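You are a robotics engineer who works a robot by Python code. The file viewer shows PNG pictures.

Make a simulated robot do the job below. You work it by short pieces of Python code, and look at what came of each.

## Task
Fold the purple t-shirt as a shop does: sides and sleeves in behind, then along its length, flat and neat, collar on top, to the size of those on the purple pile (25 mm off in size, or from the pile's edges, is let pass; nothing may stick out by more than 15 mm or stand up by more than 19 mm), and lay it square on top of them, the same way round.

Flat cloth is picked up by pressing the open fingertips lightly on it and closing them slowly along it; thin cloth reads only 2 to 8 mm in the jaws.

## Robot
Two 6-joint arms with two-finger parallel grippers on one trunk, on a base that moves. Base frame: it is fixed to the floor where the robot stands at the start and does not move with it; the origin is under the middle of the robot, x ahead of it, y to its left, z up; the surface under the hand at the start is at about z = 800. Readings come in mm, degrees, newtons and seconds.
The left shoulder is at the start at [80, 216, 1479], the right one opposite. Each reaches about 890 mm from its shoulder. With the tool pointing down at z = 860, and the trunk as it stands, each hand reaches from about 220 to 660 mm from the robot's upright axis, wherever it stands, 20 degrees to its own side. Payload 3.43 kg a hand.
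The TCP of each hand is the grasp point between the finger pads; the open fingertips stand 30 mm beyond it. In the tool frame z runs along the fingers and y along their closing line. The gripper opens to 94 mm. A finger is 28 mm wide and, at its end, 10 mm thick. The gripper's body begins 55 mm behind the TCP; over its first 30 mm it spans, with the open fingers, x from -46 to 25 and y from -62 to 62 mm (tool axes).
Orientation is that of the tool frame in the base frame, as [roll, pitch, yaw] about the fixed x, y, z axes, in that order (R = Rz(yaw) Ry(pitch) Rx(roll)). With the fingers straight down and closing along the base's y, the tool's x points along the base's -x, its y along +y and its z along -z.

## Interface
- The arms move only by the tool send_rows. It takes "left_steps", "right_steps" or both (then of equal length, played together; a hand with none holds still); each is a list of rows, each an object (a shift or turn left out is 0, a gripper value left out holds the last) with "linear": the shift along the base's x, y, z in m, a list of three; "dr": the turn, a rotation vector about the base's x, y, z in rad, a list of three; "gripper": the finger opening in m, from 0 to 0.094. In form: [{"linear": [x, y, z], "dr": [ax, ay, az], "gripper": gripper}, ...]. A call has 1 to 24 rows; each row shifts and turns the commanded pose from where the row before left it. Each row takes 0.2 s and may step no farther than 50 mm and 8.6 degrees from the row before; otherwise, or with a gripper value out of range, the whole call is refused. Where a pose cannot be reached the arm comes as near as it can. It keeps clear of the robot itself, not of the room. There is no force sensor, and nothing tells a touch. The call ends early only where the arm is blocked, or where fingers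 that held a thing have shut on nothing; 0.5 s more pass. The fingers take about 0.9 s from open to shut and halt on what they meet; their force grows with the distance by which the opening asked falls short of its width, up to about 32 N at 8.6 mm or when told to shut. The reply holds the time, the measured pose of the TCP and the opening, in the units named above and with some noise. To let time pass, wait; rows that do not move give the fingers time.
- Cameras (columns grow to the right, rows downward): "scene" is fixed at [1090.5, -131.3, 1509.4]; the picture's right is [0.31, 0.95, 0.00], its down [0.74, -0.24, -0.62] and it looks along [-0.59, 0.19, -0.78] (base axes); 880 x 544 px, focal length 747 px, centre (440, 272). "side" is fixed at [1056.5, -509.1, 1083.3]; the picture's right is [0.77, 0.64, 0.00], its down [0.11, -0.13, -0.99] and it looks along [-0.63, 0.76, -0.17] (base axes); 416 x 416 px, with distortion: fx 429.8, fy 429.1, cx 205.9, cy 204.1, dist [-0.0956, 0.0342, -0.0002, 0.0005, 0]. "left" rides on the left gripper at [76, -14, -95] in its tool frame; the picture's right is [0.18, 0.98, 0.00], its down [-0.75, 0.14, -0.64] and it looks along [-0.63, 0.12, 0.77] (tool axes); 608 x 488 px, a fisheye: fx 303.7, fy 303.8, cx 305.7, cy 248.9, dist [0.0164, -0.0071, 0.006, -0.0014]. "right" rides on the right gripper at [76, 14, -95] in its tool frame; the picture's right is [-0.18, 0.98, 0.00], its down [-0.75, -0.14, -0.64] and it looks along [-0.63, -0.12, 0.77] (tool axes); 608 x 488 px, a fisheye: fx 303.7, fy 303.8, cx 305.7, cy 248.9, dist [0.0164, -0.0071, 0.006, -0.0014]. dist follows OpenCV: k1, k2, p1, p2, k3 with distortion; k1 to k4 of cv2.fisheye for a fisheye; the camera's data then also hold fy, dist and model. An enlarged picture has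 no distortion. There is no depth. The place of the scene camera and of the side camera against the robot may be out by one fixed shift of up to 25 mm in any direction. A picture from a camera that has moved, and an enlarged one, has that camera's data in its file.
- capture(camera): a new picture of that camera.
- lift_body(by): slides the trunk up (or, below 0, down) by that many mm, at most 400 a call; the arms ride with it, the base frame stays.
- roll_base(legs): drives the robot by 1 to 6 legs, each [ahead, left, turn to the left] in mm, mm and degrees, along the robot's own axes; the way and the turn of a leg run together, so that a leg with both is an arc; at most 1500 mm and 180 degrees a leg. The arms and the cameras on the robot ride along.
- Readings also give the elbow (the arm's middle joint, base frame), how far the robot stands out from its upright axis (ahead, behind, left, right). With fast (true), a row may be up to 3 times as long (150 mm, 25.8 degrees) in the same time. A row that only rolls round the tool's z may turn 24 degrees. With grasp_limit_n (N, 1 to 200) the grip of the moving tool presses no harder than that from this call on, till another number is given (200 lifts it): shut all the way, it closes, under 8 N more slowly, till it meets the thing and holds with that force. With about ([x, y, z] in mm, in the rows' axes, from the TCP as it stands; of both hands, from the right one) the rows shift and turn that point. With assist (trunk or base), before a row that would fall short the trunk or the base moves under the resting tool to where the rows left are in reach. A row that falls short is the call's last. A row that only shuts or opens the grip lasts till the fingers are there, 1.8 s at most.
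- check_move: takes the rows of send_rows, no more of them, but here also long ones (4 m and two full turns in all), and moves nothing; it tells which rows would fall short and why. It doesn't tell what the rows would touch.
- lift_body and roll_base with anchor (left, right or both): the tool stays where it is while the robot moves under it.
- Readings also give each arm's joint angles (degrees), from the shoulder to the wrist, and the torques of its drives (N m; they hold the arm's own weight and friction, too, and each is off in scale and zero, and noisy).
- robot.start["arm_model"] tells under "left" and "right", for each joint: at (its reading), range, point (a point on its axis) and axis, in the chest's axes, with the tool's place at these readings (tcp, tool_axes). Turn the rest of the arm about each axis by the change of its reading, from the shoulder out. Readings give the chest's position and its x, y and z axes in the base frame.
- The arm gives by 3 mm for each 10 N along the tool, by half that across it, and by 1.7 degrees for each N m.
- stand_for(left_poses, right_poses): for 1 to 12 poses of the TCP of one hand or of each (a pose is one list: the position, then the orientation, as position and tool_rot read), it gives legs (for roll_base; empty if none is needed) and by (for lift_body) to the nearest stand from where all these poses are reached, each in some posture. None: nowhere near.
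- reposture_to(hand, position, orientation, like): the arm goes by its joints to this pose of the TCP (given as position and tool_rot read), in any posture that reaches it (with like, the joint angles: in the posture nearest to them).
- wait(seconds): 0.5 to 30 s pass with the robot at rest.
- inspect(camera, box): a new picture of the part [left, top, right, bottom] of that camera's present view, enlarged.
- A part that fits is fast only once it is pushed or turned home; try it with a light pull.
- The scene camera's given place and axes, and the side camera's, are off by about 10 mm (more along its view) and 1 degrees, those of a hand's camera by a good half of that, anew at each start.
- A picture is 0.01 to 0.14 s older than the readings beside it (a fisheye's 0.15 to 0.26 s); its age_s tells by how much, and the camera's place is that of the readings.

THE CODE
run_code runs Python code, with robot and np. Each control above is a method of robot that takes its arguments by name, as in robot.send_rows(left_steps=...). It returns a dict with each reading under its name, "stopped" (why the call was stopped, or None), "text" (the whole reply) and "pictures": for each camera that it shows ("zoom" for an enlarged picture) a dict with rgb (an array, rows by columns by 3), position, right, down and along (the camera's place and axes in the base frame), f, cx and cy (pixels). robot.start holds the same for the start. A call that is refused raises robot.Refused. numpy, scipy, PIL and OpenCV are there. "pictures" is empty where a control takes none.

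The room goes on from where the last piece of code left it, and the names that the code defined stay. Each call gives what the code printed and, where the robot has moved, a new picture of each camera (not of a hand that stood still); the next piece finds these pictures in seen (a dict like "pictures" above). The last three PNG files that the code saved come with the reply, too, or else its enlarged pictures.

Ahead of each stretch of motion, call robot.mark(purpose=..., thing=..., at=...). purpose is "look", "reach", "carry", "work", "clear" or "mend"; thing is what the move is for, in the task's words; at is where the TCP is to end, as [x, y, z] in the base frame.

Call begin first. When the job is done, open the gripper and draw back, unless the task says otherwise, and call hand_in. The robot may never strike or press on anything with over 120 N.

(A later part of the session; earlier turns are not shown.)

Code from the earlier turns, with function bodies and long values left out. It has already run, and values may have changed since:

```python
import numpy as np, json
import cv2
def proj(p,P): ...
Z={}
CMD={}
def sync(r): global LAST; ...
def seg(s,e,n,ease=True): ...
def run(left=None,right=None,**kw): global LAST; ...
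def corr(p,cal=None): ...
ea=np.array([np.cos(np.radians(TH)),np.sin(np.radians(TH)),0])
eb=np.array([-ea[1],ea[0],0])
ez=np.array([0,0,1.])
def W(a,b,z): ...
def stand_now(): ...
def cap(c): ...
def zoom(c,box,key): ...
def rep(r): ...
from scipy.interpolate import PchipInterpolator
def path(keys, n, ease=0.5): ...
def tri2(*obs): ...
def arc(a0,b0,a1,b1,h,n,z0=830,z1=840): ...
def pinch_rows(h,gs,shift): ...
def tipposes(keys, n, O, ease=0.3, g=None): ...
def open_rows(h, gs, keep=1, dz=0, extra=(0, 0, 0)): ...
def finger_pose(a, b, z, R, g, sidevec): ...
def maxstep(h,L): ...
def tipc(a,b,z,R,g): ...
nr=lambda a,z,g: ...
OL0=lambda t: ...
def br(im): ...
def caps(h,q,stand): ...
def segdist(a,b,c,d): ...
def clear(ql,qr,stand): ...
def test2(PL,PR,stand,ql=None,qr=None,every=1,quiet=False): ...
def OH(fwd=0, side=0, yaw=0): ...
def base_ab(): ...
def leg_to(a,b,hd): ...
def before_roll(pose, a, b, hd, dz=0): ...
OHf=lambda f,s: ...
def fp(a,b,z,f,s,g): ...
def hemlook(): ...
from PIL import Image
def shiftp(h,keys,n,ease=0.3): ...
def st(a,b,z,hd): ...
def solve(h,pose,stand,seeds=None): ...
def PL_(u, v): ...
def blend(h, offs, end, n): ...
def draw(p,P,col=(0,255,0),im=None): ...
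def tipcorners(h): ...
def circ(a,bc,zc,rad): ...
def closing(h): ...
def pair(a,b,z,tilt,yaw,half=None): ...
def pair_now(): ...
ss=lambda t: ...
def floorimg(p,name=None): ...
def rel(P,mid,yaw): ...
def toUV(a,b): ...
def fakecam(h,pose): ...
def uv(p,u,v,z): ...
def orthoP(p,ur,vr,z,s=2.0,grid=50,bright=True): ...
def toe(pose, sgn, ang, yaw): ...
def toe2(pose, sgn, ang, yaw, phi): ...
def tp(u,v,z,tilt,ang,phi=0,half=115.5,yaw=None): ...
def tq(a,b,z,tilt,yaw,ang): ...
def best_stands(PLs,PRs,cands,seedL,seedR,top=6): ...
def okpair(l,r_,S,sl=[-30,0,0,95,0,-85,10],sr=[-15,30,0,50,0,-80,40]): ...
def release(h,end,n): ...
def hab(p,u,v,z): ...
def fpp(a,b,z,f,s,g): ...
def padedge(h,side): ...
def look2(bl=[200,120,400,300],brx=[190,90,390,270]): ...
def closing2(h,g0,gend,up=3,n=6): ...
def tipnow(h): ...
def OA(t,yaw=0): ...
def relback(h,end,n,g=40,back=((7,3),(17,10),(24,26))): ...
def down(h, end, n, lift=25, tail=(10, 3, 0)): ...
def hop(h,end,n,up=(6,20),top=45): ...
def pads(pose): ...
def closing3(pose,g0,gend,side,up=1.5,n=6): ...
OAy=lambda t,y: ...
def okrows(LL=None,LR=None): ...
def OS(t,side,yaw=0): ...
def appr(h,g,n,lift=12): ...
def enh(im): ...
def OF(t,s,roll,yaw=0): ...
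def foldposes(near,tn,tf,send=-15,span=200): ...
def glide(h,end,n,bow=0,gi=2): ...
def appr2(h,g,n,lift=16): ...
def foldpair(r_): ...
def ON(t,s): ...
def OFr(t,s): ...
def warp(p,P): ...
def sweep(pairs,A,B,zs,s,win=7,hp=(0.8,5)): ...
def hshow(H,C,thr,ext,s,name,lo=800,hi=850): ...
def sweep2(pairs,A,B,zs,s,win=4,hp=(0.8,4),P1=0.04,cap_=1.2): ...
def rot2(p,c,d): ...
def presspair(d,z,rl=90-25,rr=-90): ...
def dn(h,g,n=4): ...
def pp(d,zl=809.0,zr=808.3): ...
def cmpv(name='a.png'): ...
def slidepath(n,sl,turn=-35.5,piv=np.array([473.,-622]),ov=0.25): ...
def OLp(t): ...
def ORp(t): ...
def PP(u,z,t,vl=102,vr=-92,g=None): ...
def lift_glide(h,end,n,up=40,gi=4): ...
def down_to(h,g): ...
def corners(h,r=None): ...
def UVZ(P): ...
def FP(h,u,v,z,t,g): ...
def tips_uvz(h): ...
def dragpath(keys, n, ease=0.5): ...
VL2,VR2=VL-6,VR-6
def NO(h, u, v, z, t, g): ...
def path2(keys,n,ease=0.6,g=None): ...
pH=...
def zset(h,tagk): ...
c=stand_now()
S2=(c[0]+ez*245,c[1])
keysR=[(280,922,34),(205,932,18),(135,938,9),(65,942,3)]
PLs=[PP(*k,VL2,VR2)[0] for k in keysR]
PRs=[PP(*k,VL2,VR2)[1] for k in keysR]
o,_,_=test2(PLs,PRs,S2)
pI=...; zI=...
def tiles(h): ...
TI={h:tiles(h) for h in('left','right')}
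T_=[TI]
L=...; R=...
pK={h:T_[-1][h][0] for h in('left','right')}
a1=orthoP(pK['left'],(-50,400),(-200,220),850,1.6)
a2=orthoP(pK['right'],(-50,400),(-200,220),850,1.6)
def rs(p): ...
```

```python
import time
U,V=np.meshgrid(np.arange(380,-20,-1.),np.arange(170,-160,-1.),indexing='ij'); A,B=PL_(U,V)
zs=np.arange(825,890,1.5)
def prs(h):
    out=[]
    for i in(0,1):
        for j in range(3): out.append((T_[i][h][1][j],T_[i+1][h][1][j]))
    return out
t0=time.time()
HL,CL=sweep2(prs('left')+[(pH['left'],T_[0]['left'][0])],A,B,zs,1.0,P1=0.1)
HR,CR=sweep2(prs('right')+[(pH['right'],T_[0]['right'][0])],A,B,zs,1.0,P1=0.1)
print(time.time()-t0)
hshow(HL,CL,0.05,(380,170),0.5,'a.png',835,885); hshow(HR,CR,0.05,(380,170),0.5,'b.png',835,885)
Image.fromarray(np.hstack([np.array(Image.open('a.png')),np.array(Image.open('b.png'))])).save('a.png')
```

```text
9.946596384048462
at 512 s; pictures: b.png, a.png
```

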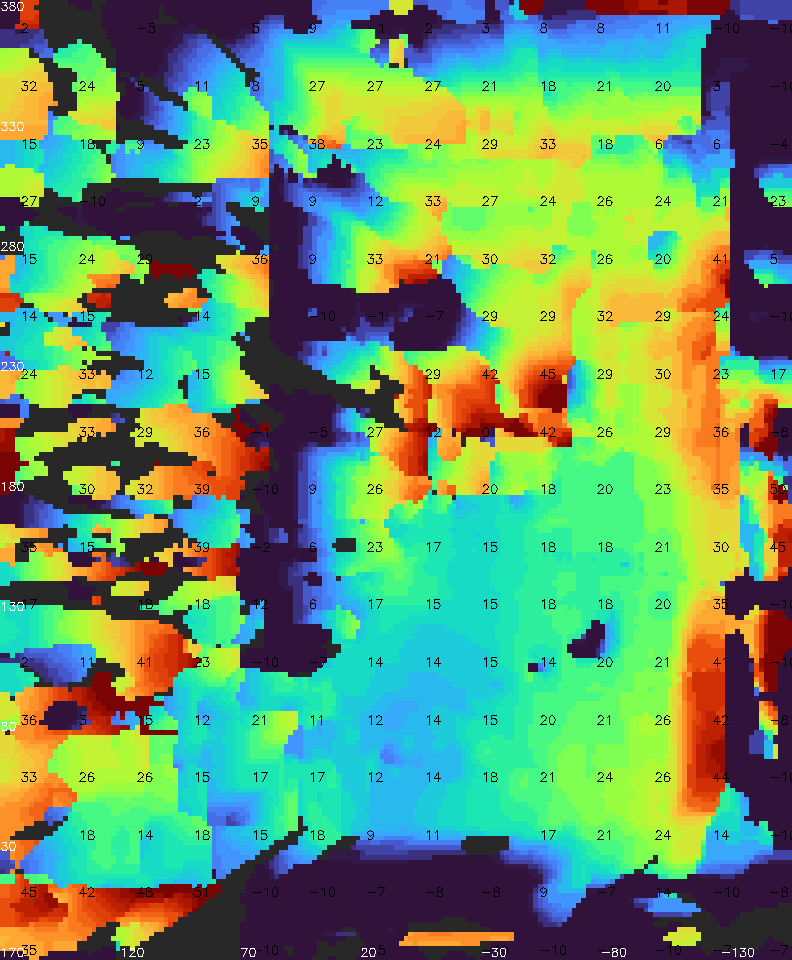

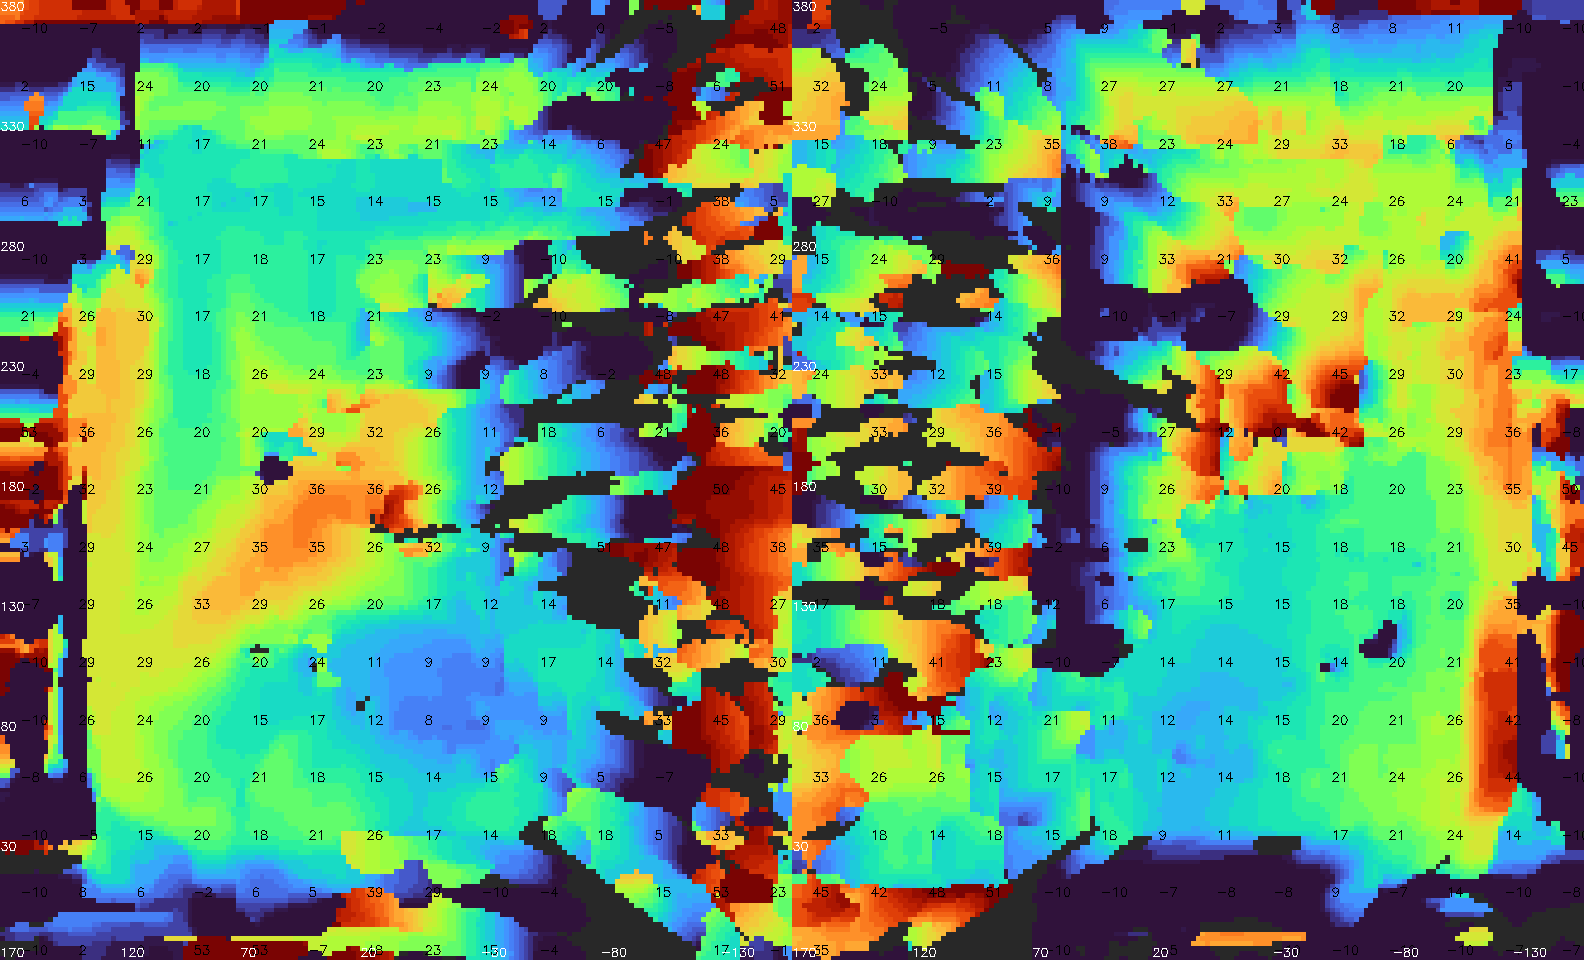

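```python
for nm,p in(('H',pH),('I',pI),('J',{h:T_[1][h][0] for h in('left','right')}),('K',pK)):
    print(nm,[UVZ(corr(p[h])['position']).tolist() for h in('left','right')])
ims=[]
for i in range(3):
    p=T_[i]['right'][1][0]; ims.append(cv2.resize(np.clip((br(p['rgb']).astype(float)-40)*1.7,0,255).astype(np.uint8),(620,620)))
Image.fromarray(np.hstack(ims)).save('a.png')
ims=[orthoP(T_[i]['right'][1][0],(-10,150),(-160,-60),872,5,grid=20) for i in range(3)]
Image.fromarray(np.clip((np.hstack(ims).astype(float)-40)*1.7,0,255).astype(np.uint8)).save('b.png')
zz=zoom('left',(215,290,365,400),'zz'); Image.fromarray(br(zz['rgb'])).save('c.png')
```

```text
H [[199.4, 184.2, 1012.5], [186.3, -186.7, 1020.2]]
I [[153.6, 184.7, 1042.3], [141.8, -184.7, 1056.2]]
J [[101.0, 184.8, 1054.5], [91.1, -183.9, 1070.7]]
K [[43.7, 184.6, 1061.1], [36.3, -184.7, 1079.3]]
at 512 s; pictures: a.png, b.png, c.png
```

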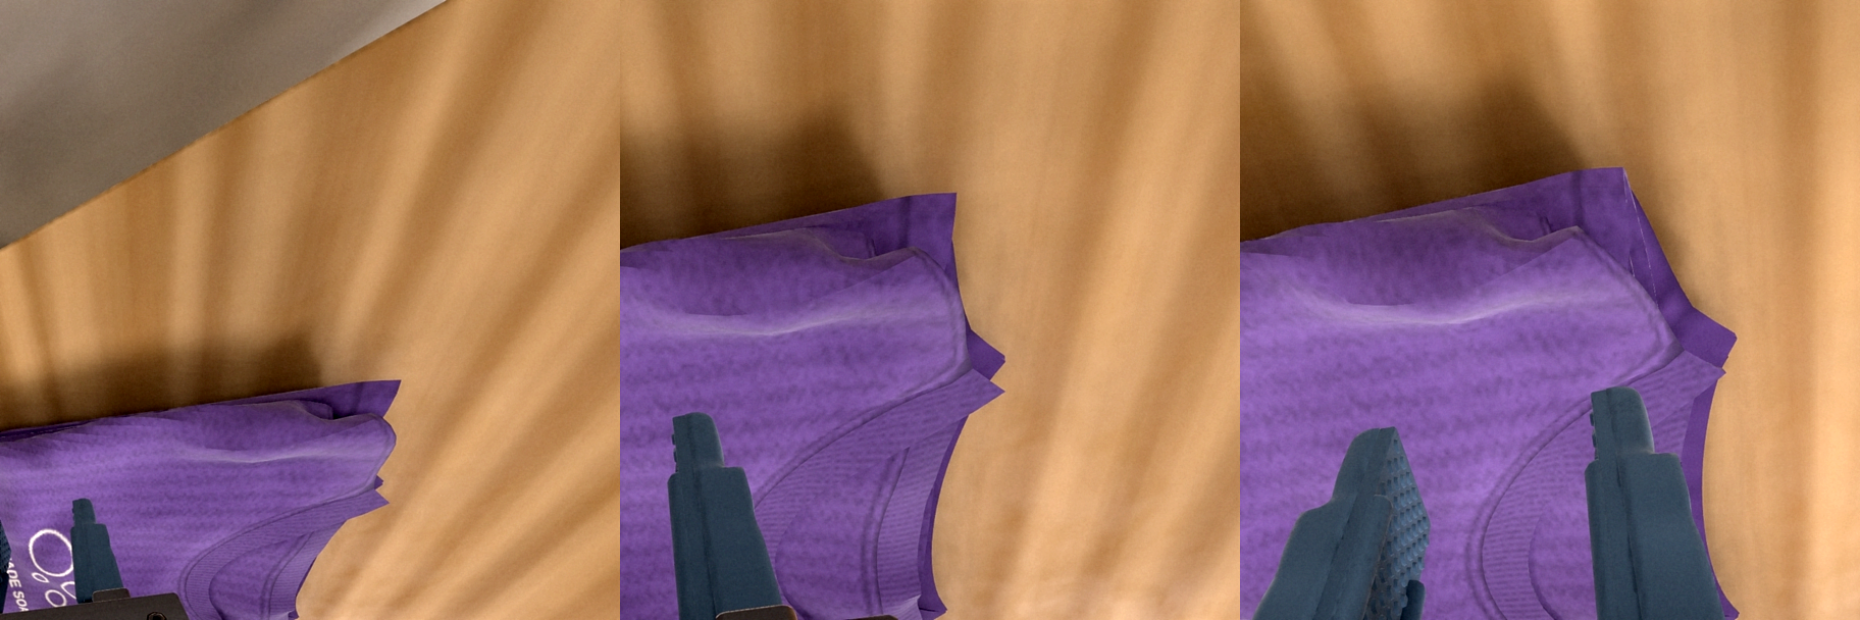

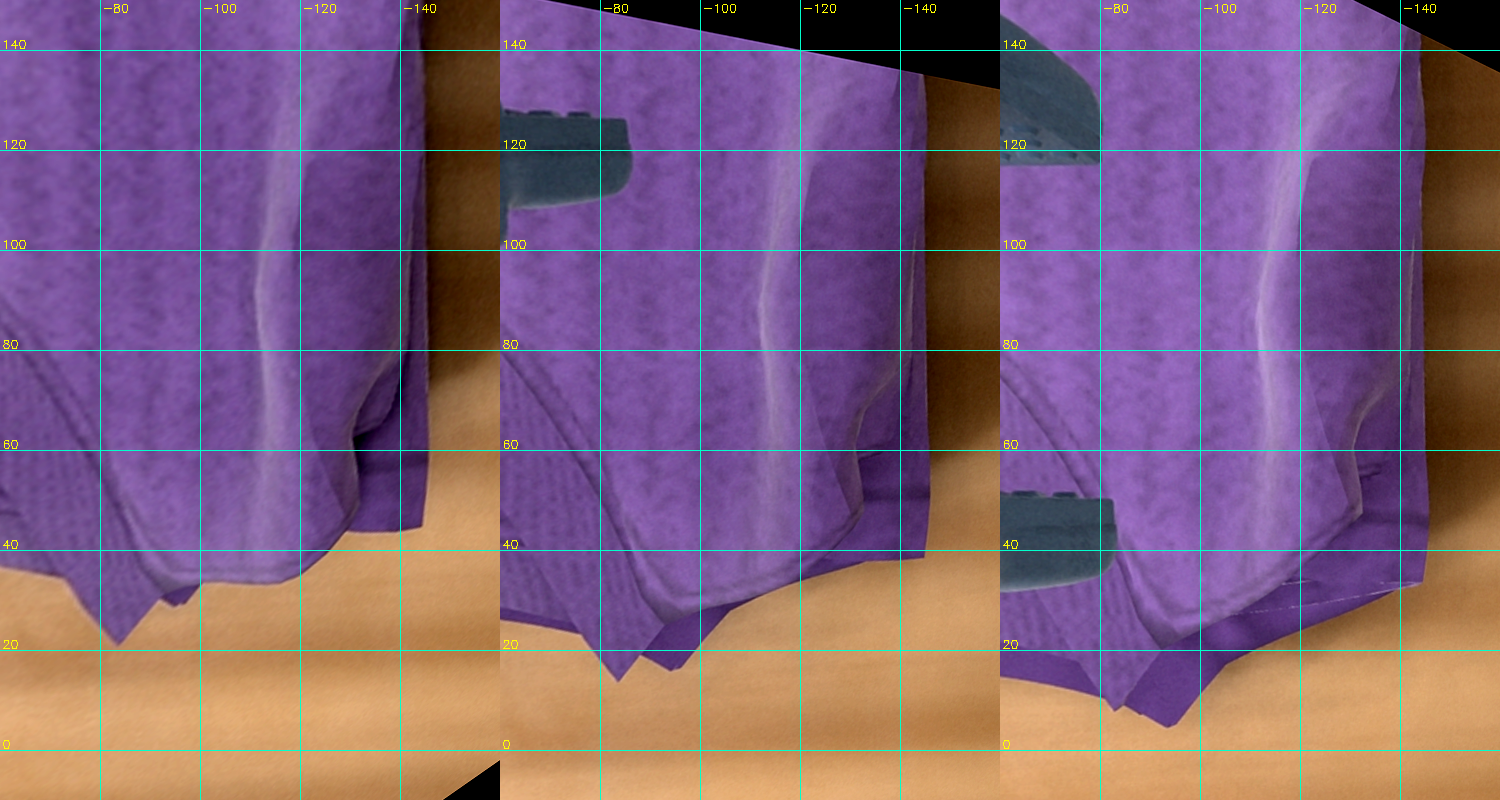

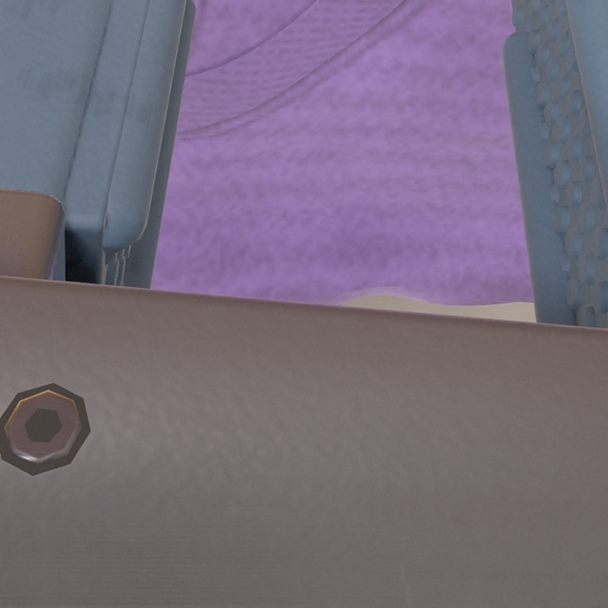

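```python
def pmask(p):
    if 'mask' in p: return p['mask']
    im=cv2.GaussianBlur(p['rgb'].astype(np.float32),(0,0),1.2); R_,G_,B_=im[...,0],im[...,1],im[...,2]
    m=((R_>G_*1.13)&(B_>G_*1.3)).astype(np.uint8)
    wh=((B_>G_*0.98)&(R_>G_*1.0)&(G_>1.35*np.median(G_[m>0]))).astype(np.uint8)
    k=max(5,int(p['f']/300*7))|1
    cl=cv2.morphologyEx(m,cv2.MORPH_CLOSE,cv2.getStructuringElement(cv2.MORPH_ELLIPSE,(k*2+1,k*2+1)))
    m=((m|(cl&wh))>0).astype(np.uint8); m=cv2.morphologyEx(m,cv2.MORPH_CLOSE,np.ones((5,5),np.uint8)); m=cv2.morphologyEx(m,cv2.MORPH_OPEN,np.ones((5,5),np.uint8))
    p['mask']=m; return m
def warpm(p,P):
    u,v,ok=proj(corr(p),P); H,Wd=p['rgb'].shape[:2]; ok=ok&(u>1)&(v>1)&(u<Wd-2)&(v<H-2)
    if 'lg' not in p: p['lg']=np.log(p['rgb'].astype(np.float32).mean(2)+8)
    uu=np.where(ok,u,0).astype(np.float32); vv=np.where(ok,v,0).astype(np.float32)
    return cv2.remap(p['lg'],uu,vv,cv2.INTER_LINEAR),ok&(cv2.remap(pmask(p),uu,vv,cv2.INTER_NEAREST)>0)
def sweep3(pairs,A,B,zs,win=4,hp=(0.7,3),P1=0.06,off=None):
    vol=[]
    for z in zs:
        cache={}
        def get(p):
            if id(p) not in cache:
                P=A[...,None]*ea+B[...,None]*eb+z*ez
                if off and p['cam'] in off: P=P+off[p['cam']]
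                g,ok=warpm(p,P); o=ok.astype(np.float32); nb=lambda s: cv2.GaussianBlur(g*o,(0,0),s)/(cv2.GaussianBlur(o,(0,0),s)+1e-4)
                ok=cv2.erode(ok.astype(np.uint8),np.ones((3,3),np.uint8))>0
                f=np.clip(nb(hp[0])-nb(hp[1]),-0.04,0.04)*ok; cache[id(p)]=(f,ok.astype(np.float32))
            return cache[id(p)]
        acc=0
        for p,q in pairs:
            f,o1=get(p); g,o2=get(q); o=o1*o2; G=lambda x: cv2.GaussianBlur(x*o,(0,0),win)
            acc=acc+np.maximum(0,G(f*g)/np.sqrt(G(f*f)*G(g*g)+1e-12))**2*np.clip(cv2.GaussianBlur(o,(0,0),win)*2-0.6,0,1)
        vol.append(acc[::2,::2])
    V_=-np.array(vol).transpose(1,2,0).astype(np.float32); T=np.zeros_like(V_); nz=len(zs)
    pen=np.minimum(P1*np.abs(np.arange(nz)[:,None]-np.arange(nz)[None])**1.3,3.0).astype(np.float32)
    for ax in(0,1):
        for d in(1,-1):
            X=np.moveaxis(V_,ax,0)[::d]; O=np.zeros_like(X); prev=X[0]; O[0]=prev
            for i in range(1,len(X)):
                m=(prev[:,None,:]+pen[None]).min(2); prev=X[i]+m-m.min(1,keepdims=True); O[i]=prev
            T+=np.moveaxis(O[::d],0,ax)
    idx=T.argmin(2); return np.array(zs)[idx],-np.take_along_axis(V_,idx[...,None],2)[...,0]
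def allp(h):
    out=[]
    for i,k in((0,1),(1,2),(0,2)):
        for j in range(3): out.append((T_[i][h][1][j],T_[k][h][1][j]))
    return out+[(pH[h],T_[0][h][0]),(pH[h],T_[1][h][0])]
HL,CL=sweep3(allp('left'),A,B,zs); HR,CR=sweep3(allp('right'),A,B,zs)
hshow(HL,CL,0.2,(380,170),0.5,'a.png',835,885); hshow(HR,CR,0.2,(380,170),0.5,'b.png',835,885)
Image.fromarray(np.hstack([np.array(Image.open('a.png')),np.array(Image.open('b.png'))])).save('a.png')
# features seen by both cameras
Image.fromarray(np.hstack([orthoP(pK['left'],(180,340),(-110,110),857,4),orthoP(pK['right'],(180,340),(-110,110),857,4)])).save('b.png')
```

```text
at 512 s; pictures: a.png, b.png
```

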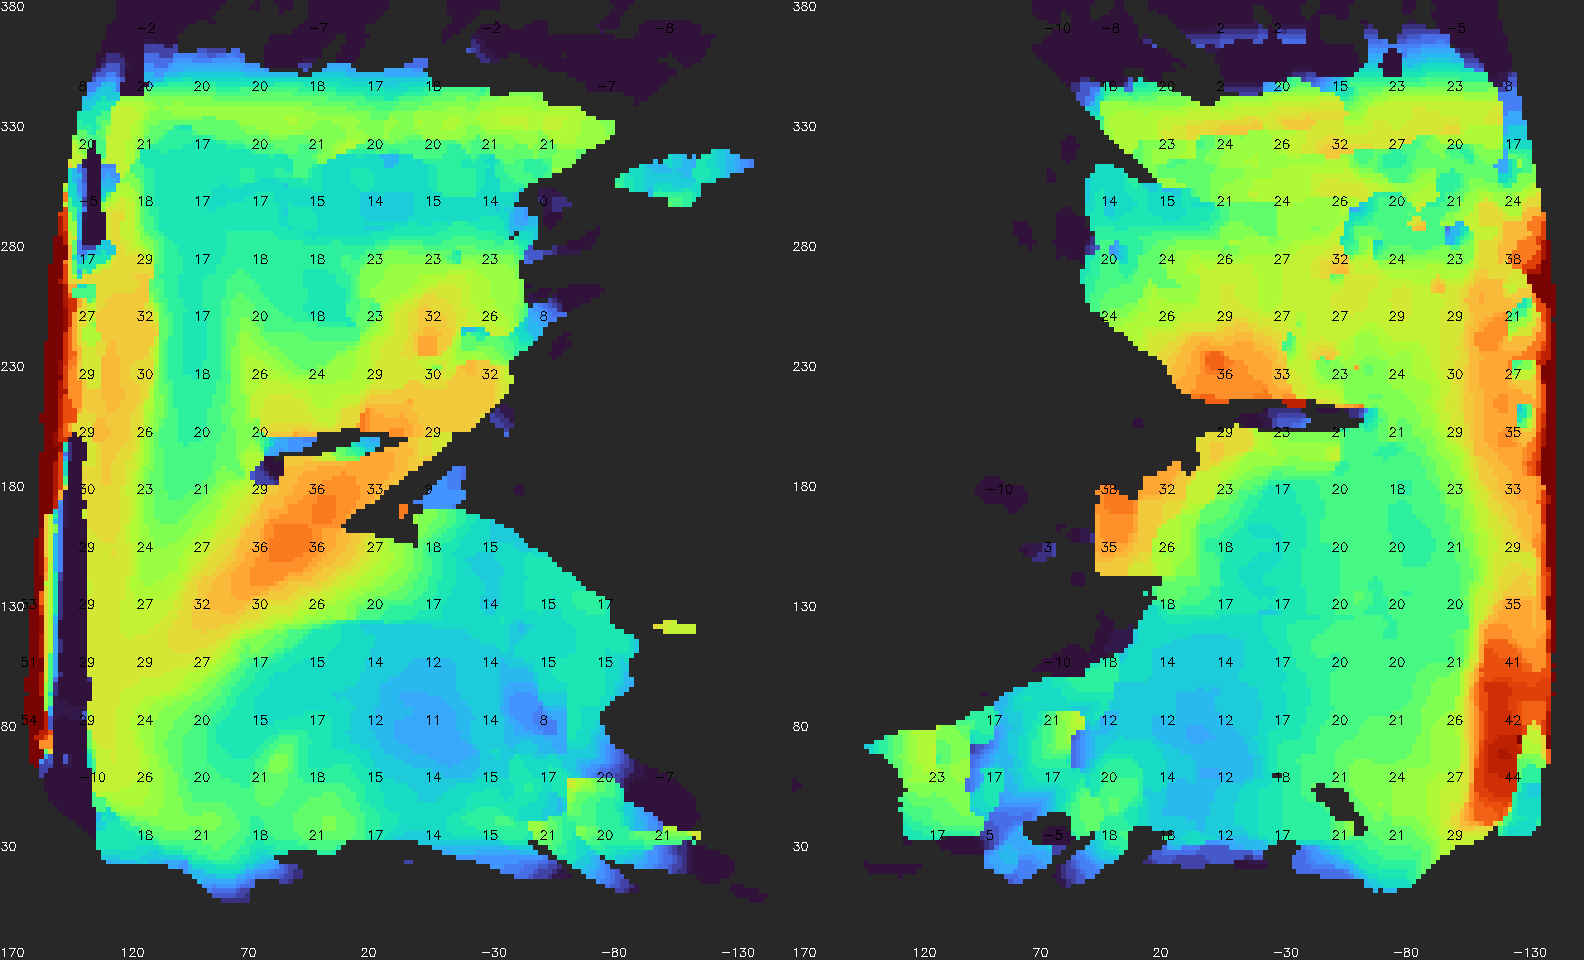

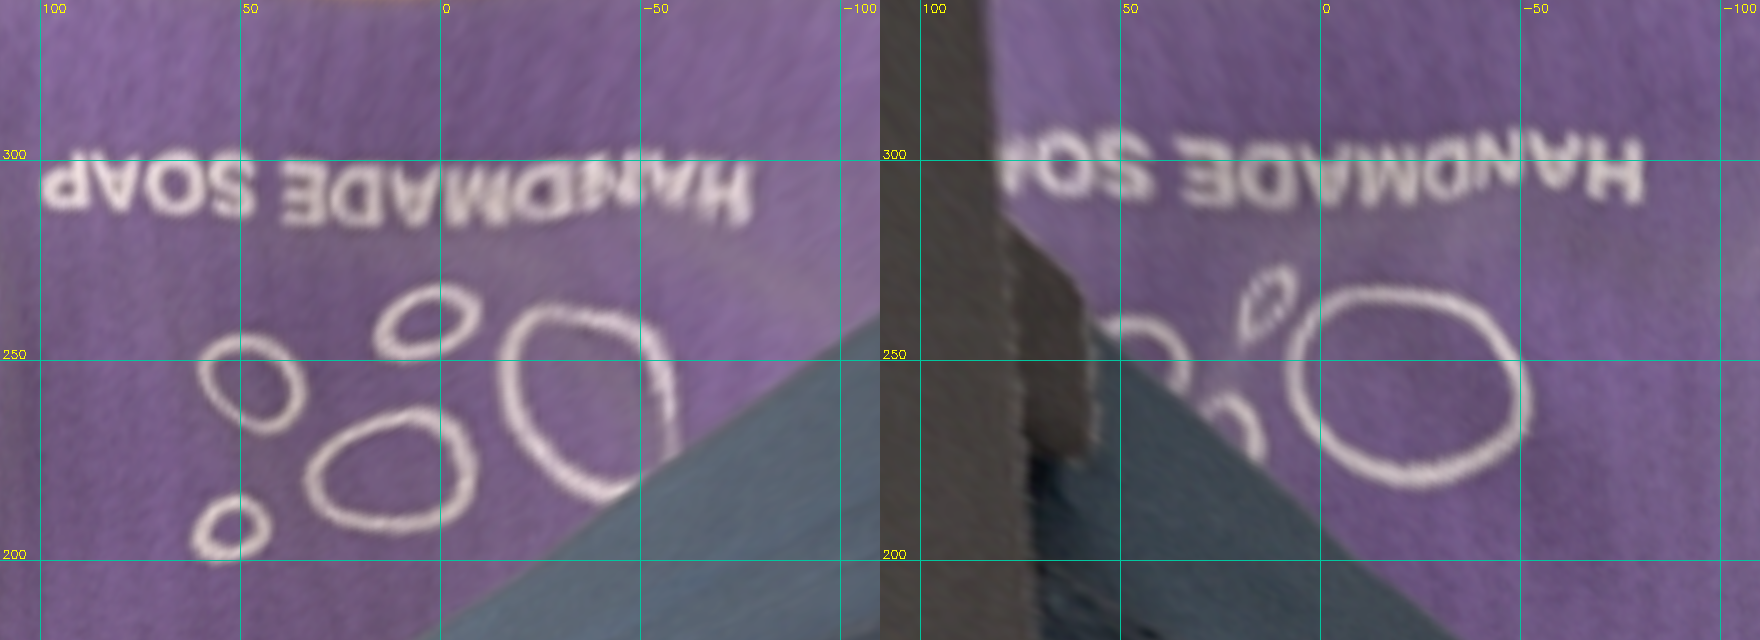

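```python
def TP(h,u,v,z,t,g=None): return tipc(*PL_(u,v),z,OLp(t) if h=='left' else ORp(t),g)
s0=TP('right',79,-96,886,0)
R=[(q,Q,None) for q,Q,_ in seg(CMD['right'],s0,3)]; R[0]=(R[0][0],R[0][1],28)
R+=[TP('right',79,v,z,0) for v,z in((-101,877),(-107,869),(-113,862),(-118,857),(-121,855),(-122,856),(-122,866),(-120,888),(-114,915),(-108,935))]
o,_,_=test2([CMD['left']]*len(R),R,stand_now(),every=4)
robot.mark(purpose='work',thing='purple t-shirt',at=R[7][0].round().tolist())
if okrows(None,R):
    r=run(None,R); rep(r)
    tR1=tiles('right'); l=cap('left')
    ims=[orthoP(T_[2]['right'][1][0],(-10,150),(-160,-60),865,5,grid=20),orthoP(tR1[1][0],(-10,150),(-160,-60),865,5,grid=20)]
    Image.fromarray(np.clip((np.hstack(ims).astype(float)-40)*1.7,0,255).astype(np.uint8)).save('b.png')
    zz2=zoom('left',(215,290,365,400),'zz2'); Image.fromarray(np.hstack([br(zz['rgb']),br(zz2['rgb'])])).save('c.png')
```

```text
[ 868. -809.  972.] [  857. -1013.   955.] err 0.0 0.0 [ -15.   30.   82.   -1. -109.  -72.] [ -10.   30.   78.   -0. -106.  -83.] clear (97, 188, 198)
[ 868. -809.  972.] [  867. -1019.   899.] err 0.0 0.0 [ -15.   30.   82.   -1. -109.  -72.] [ -9.  32.  64.   0. -97. -84.] clear (108, 188, 143)
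[ 868. -809.  972.] [  866. -1034.   886.] err 0.0 0.0 [ -15.   30.   82.   -1. -109.  -72.] [ -8.  32.  63.   0. -95. -85.] clear (123, 188, 130)
[ 868. -809.  972.] [  867. -1020.   965.] err 0.0 0.0 [ -15.   30.   82.   -1. -109.  -72.] [  -9.   34.   74.    0. -108.  -84.] clear (104, 188, 209)
right (np.float64(27.7), np.float64(1.2))
every row is in reach
left [ 868.  -809.7  972.1] cmd [ 868.2 -809.3  972. ] w 42.2 tq [-1.18, 22.2, 0.79, 9.03, -0.08, 0.0, 0.14]
right [  867.1 -1019.5   966.5] cmd [  867.3 -1019.9   965. ] w 27.7 tq [-0.13, 19.56, -1.22, 6.14, 0.18, 0.04, 0.05]
stopped None t 514.7 chest [ 269.7 -813.8 1388.1]
at 515 s; pictures: scene, right, side, b.png, c.png
```

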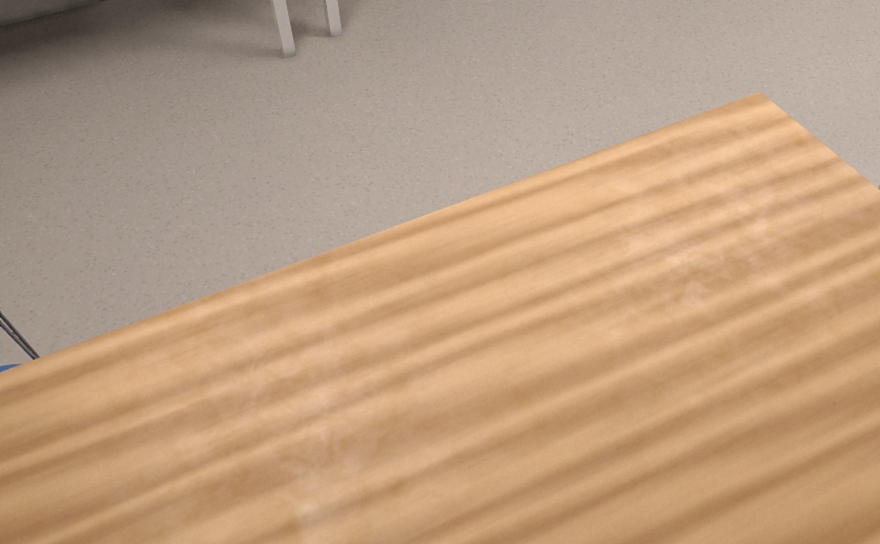

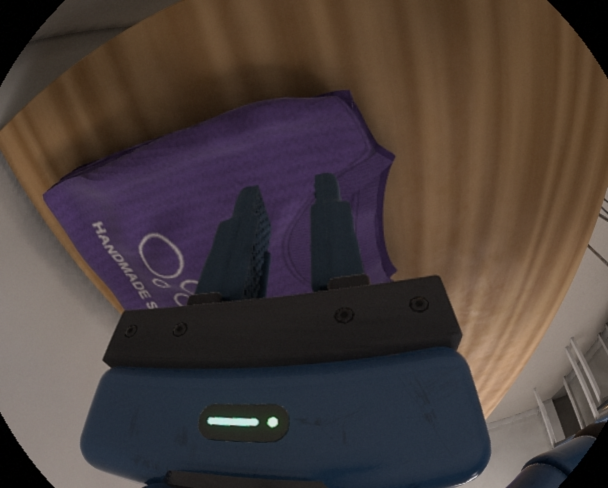

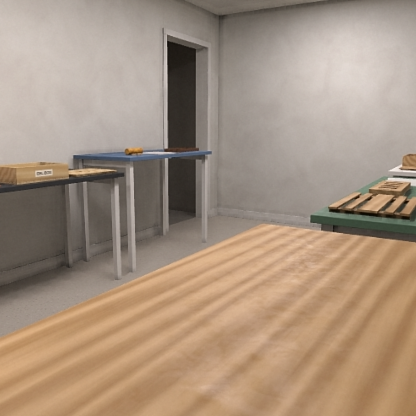

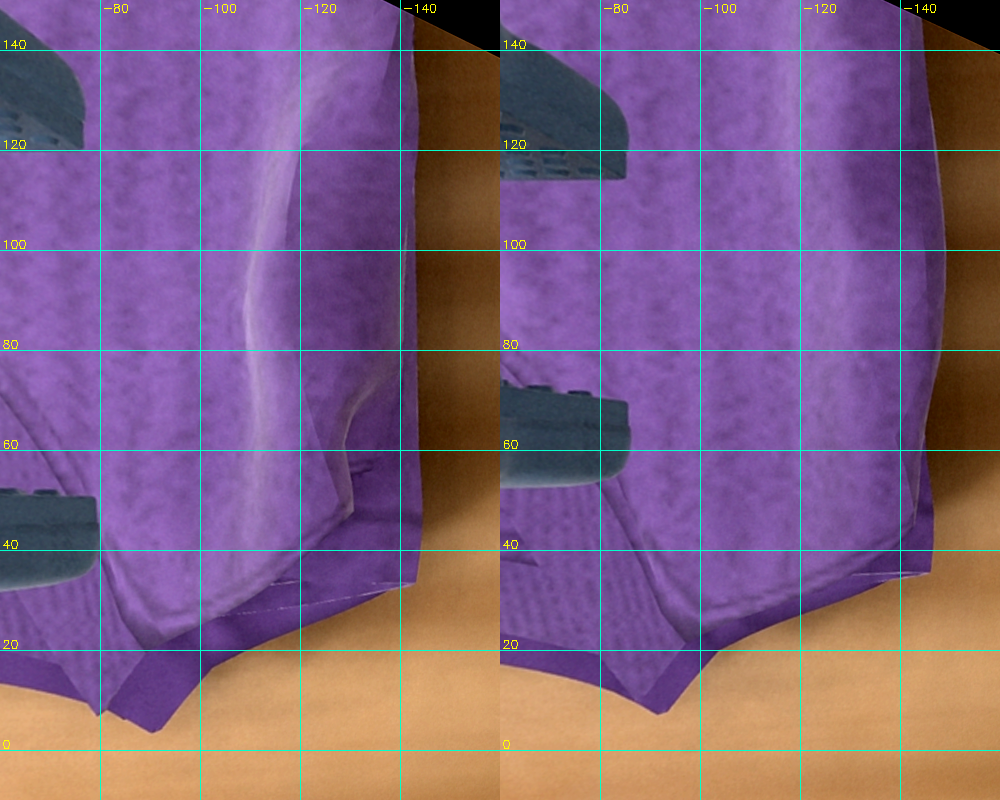

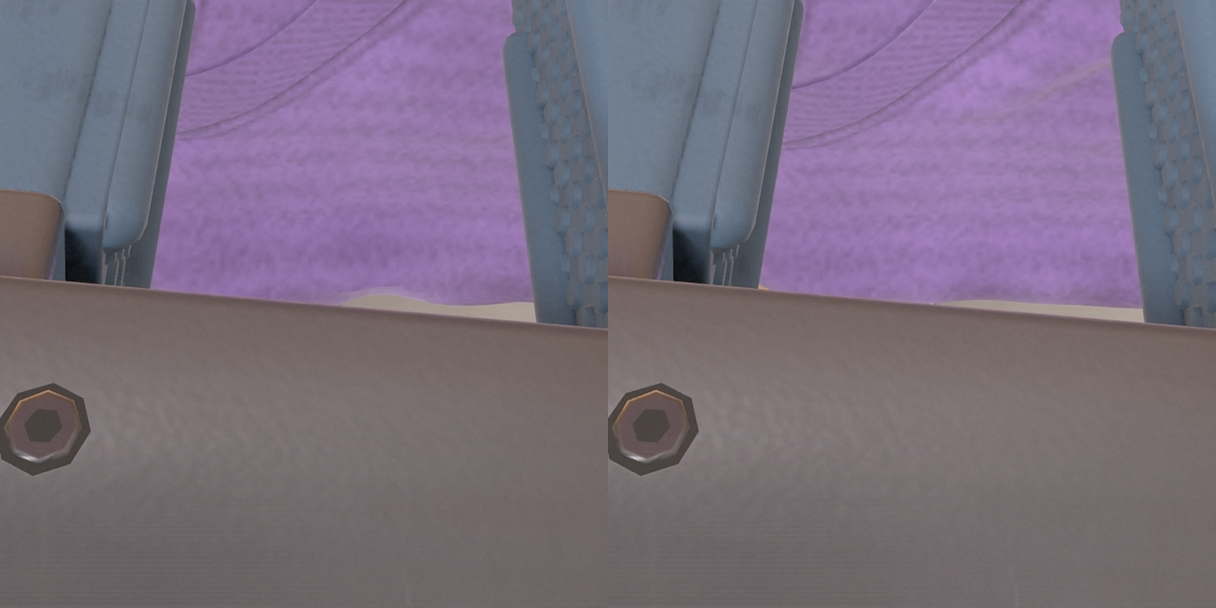

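```python
tL1=tiles('left')
def enh(x): return np.clip((x.astype(float)-50)*1.9,0,255).astype(np.uint8)
ims=[orthoP(p,(0,300),(-110,160),860,3,grid=50) for p in(T_[2]['left'][0],tL1[0])]
Image.fromarray(enh(np.hstack(ims))).save('a.png')
ims=[cv2.resize(br(p['rgb']),(760,760)) for p in(T_[2]['left'][1][1],tL1[1][1])]
Image.fromarray(enh(np.hstack(ims))).save('b.png')
```

```text
at 515 s; pictures: a.png, b.png
```

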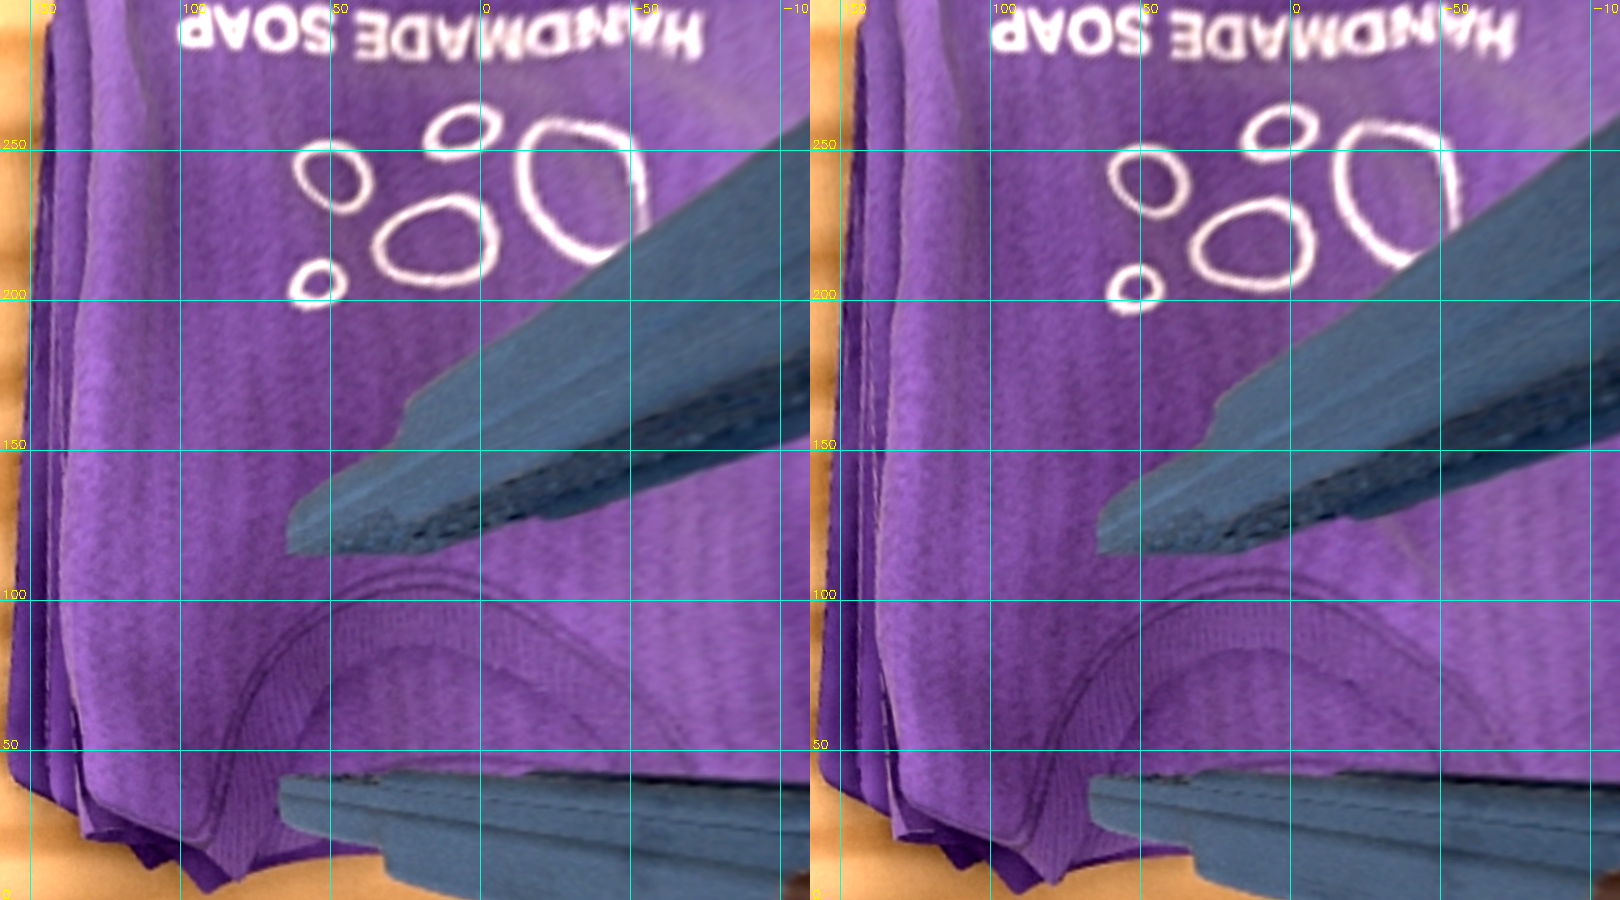

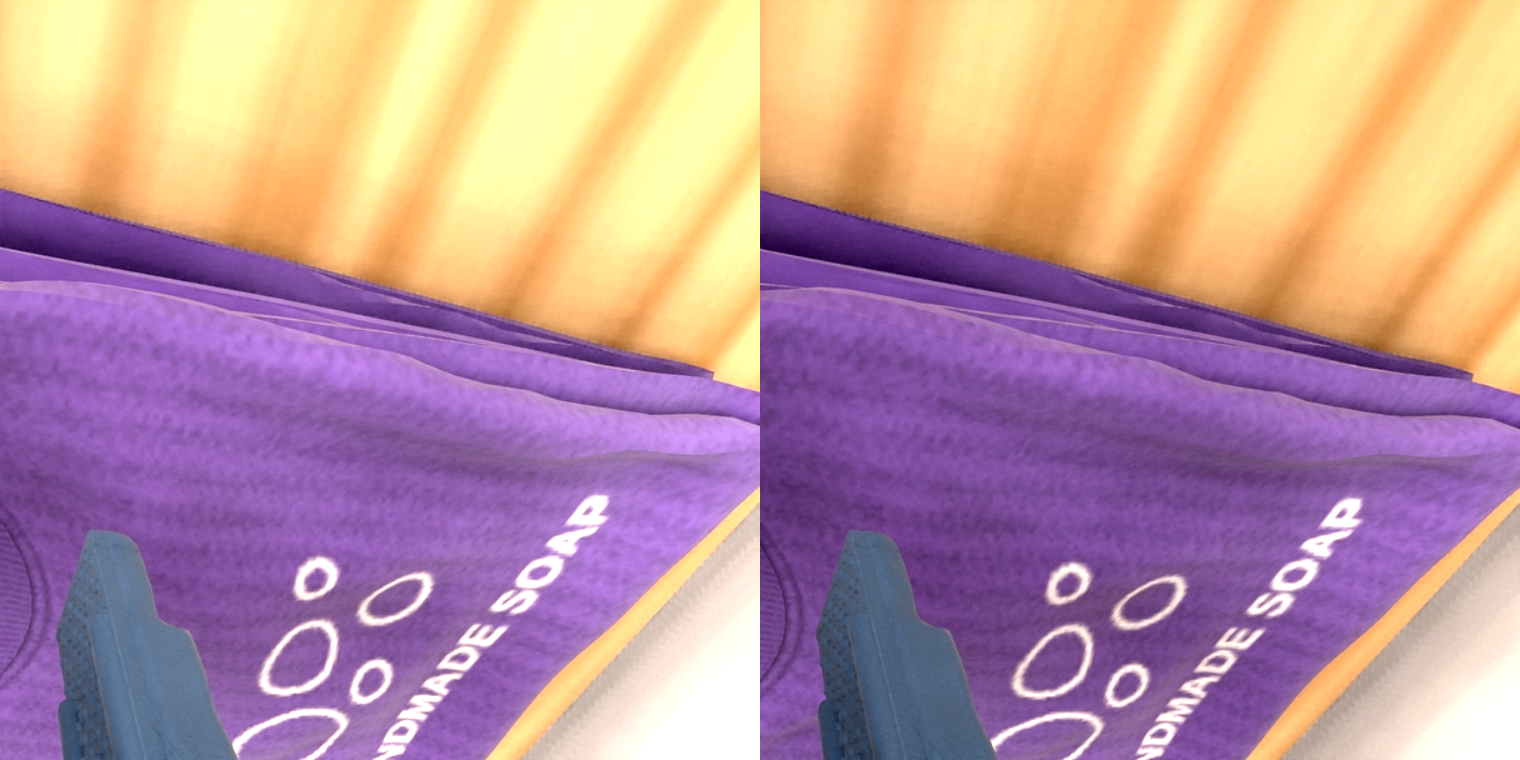

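```python
gL=TP('left',150,88,932,8); gR=TP('right',160,-105,930,8)
L=[(q,Q,None) for q,Q,_ in seg(CMD['left'],gL,5)]; R=[(q,Q,None) for q,Q,_ in seg(CMD['right'],gR,5)]
L[0]=L[0][:2]+(94,); R[0]=R[0][:2]+(94,)
o,_,_=test2(L,R,stand_now(),every=4)
robot.mark(purpose='look',thing='purple t-shirt',at=gL[0].round().tolist())
if okrows(L,R):
    r=run(L,R); rep(r)
    tL2=tiles('left'); tR2=tiles('right')
    HL,CL=sweep3([(tL1[1][j],tL2[1][j]) for j in range(3)]+[(tL1[0],tL2[0])],A,B,zs,win=3.5,P1=0.03); HR,CR=sweep3([(tR1[1][j],tR2[1][j]) for j in range(3)]+[(tR1[0],tR2[0])],A,B,zs,win=3.5,P1=0.03)
    hshow(HL,CL,0.15,(380,170),0.5,'a.png',835,885); hshow(HR,CR,0.15,(380,170),0.5,'b.png',835,885)
    Image.fromarray(np.hstack([np.array(Image.open('a.png')),np.array(Image.open('b.png'))])).save('a.png')
    Image.fromarray(np.hstack([orthoP(tL2[0],(-30,390),(-200,200),858,1.8),orthoP(tR2[0],(-30,390),(-200,200),858,1.8)])).save('b.png')
```

```text
[ 881. -812.  970.] [  879. -1020.   964.] err 0.0 0.0 [ -15.   31.   79.   -1. -107.  -73.] [  -9.   35.   72.   -0. -106.  -84.] clear (101, 194, 207)
[ 949. -830.  962.] [  944. -1023.   960.] err 0.0 0.0 [-15.  42.  59.  -2. -93. -73.] [ -9.  43.  56.  -1. -91. -84.] clear (85, 231, 197)
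left (np.float64(20.9), np.float64(1.2))
right (np.float64(19.1), np.float64(2.0))
every row is in reach
left [ 949.  -829.9  962. ] cmd [ 949.3 -829.7  961.7] w 93.9 tq [-1.01, 25.38, 1.12, 10.16, -0.12, 0.06, 0.03]
right [  943.9 -1022.4   961.4] cmd [  944.1 -1022.9   959.7] w 93.9 tq [-0.67, 21.06, -1.25, 6.93, 0.05, 0.1, 0.12]
stopped None t 516.2 chest [ 269.3 -813.7 1388.1]
at 516 s; pictures: scene, right, left, side, a.png, b.png
```

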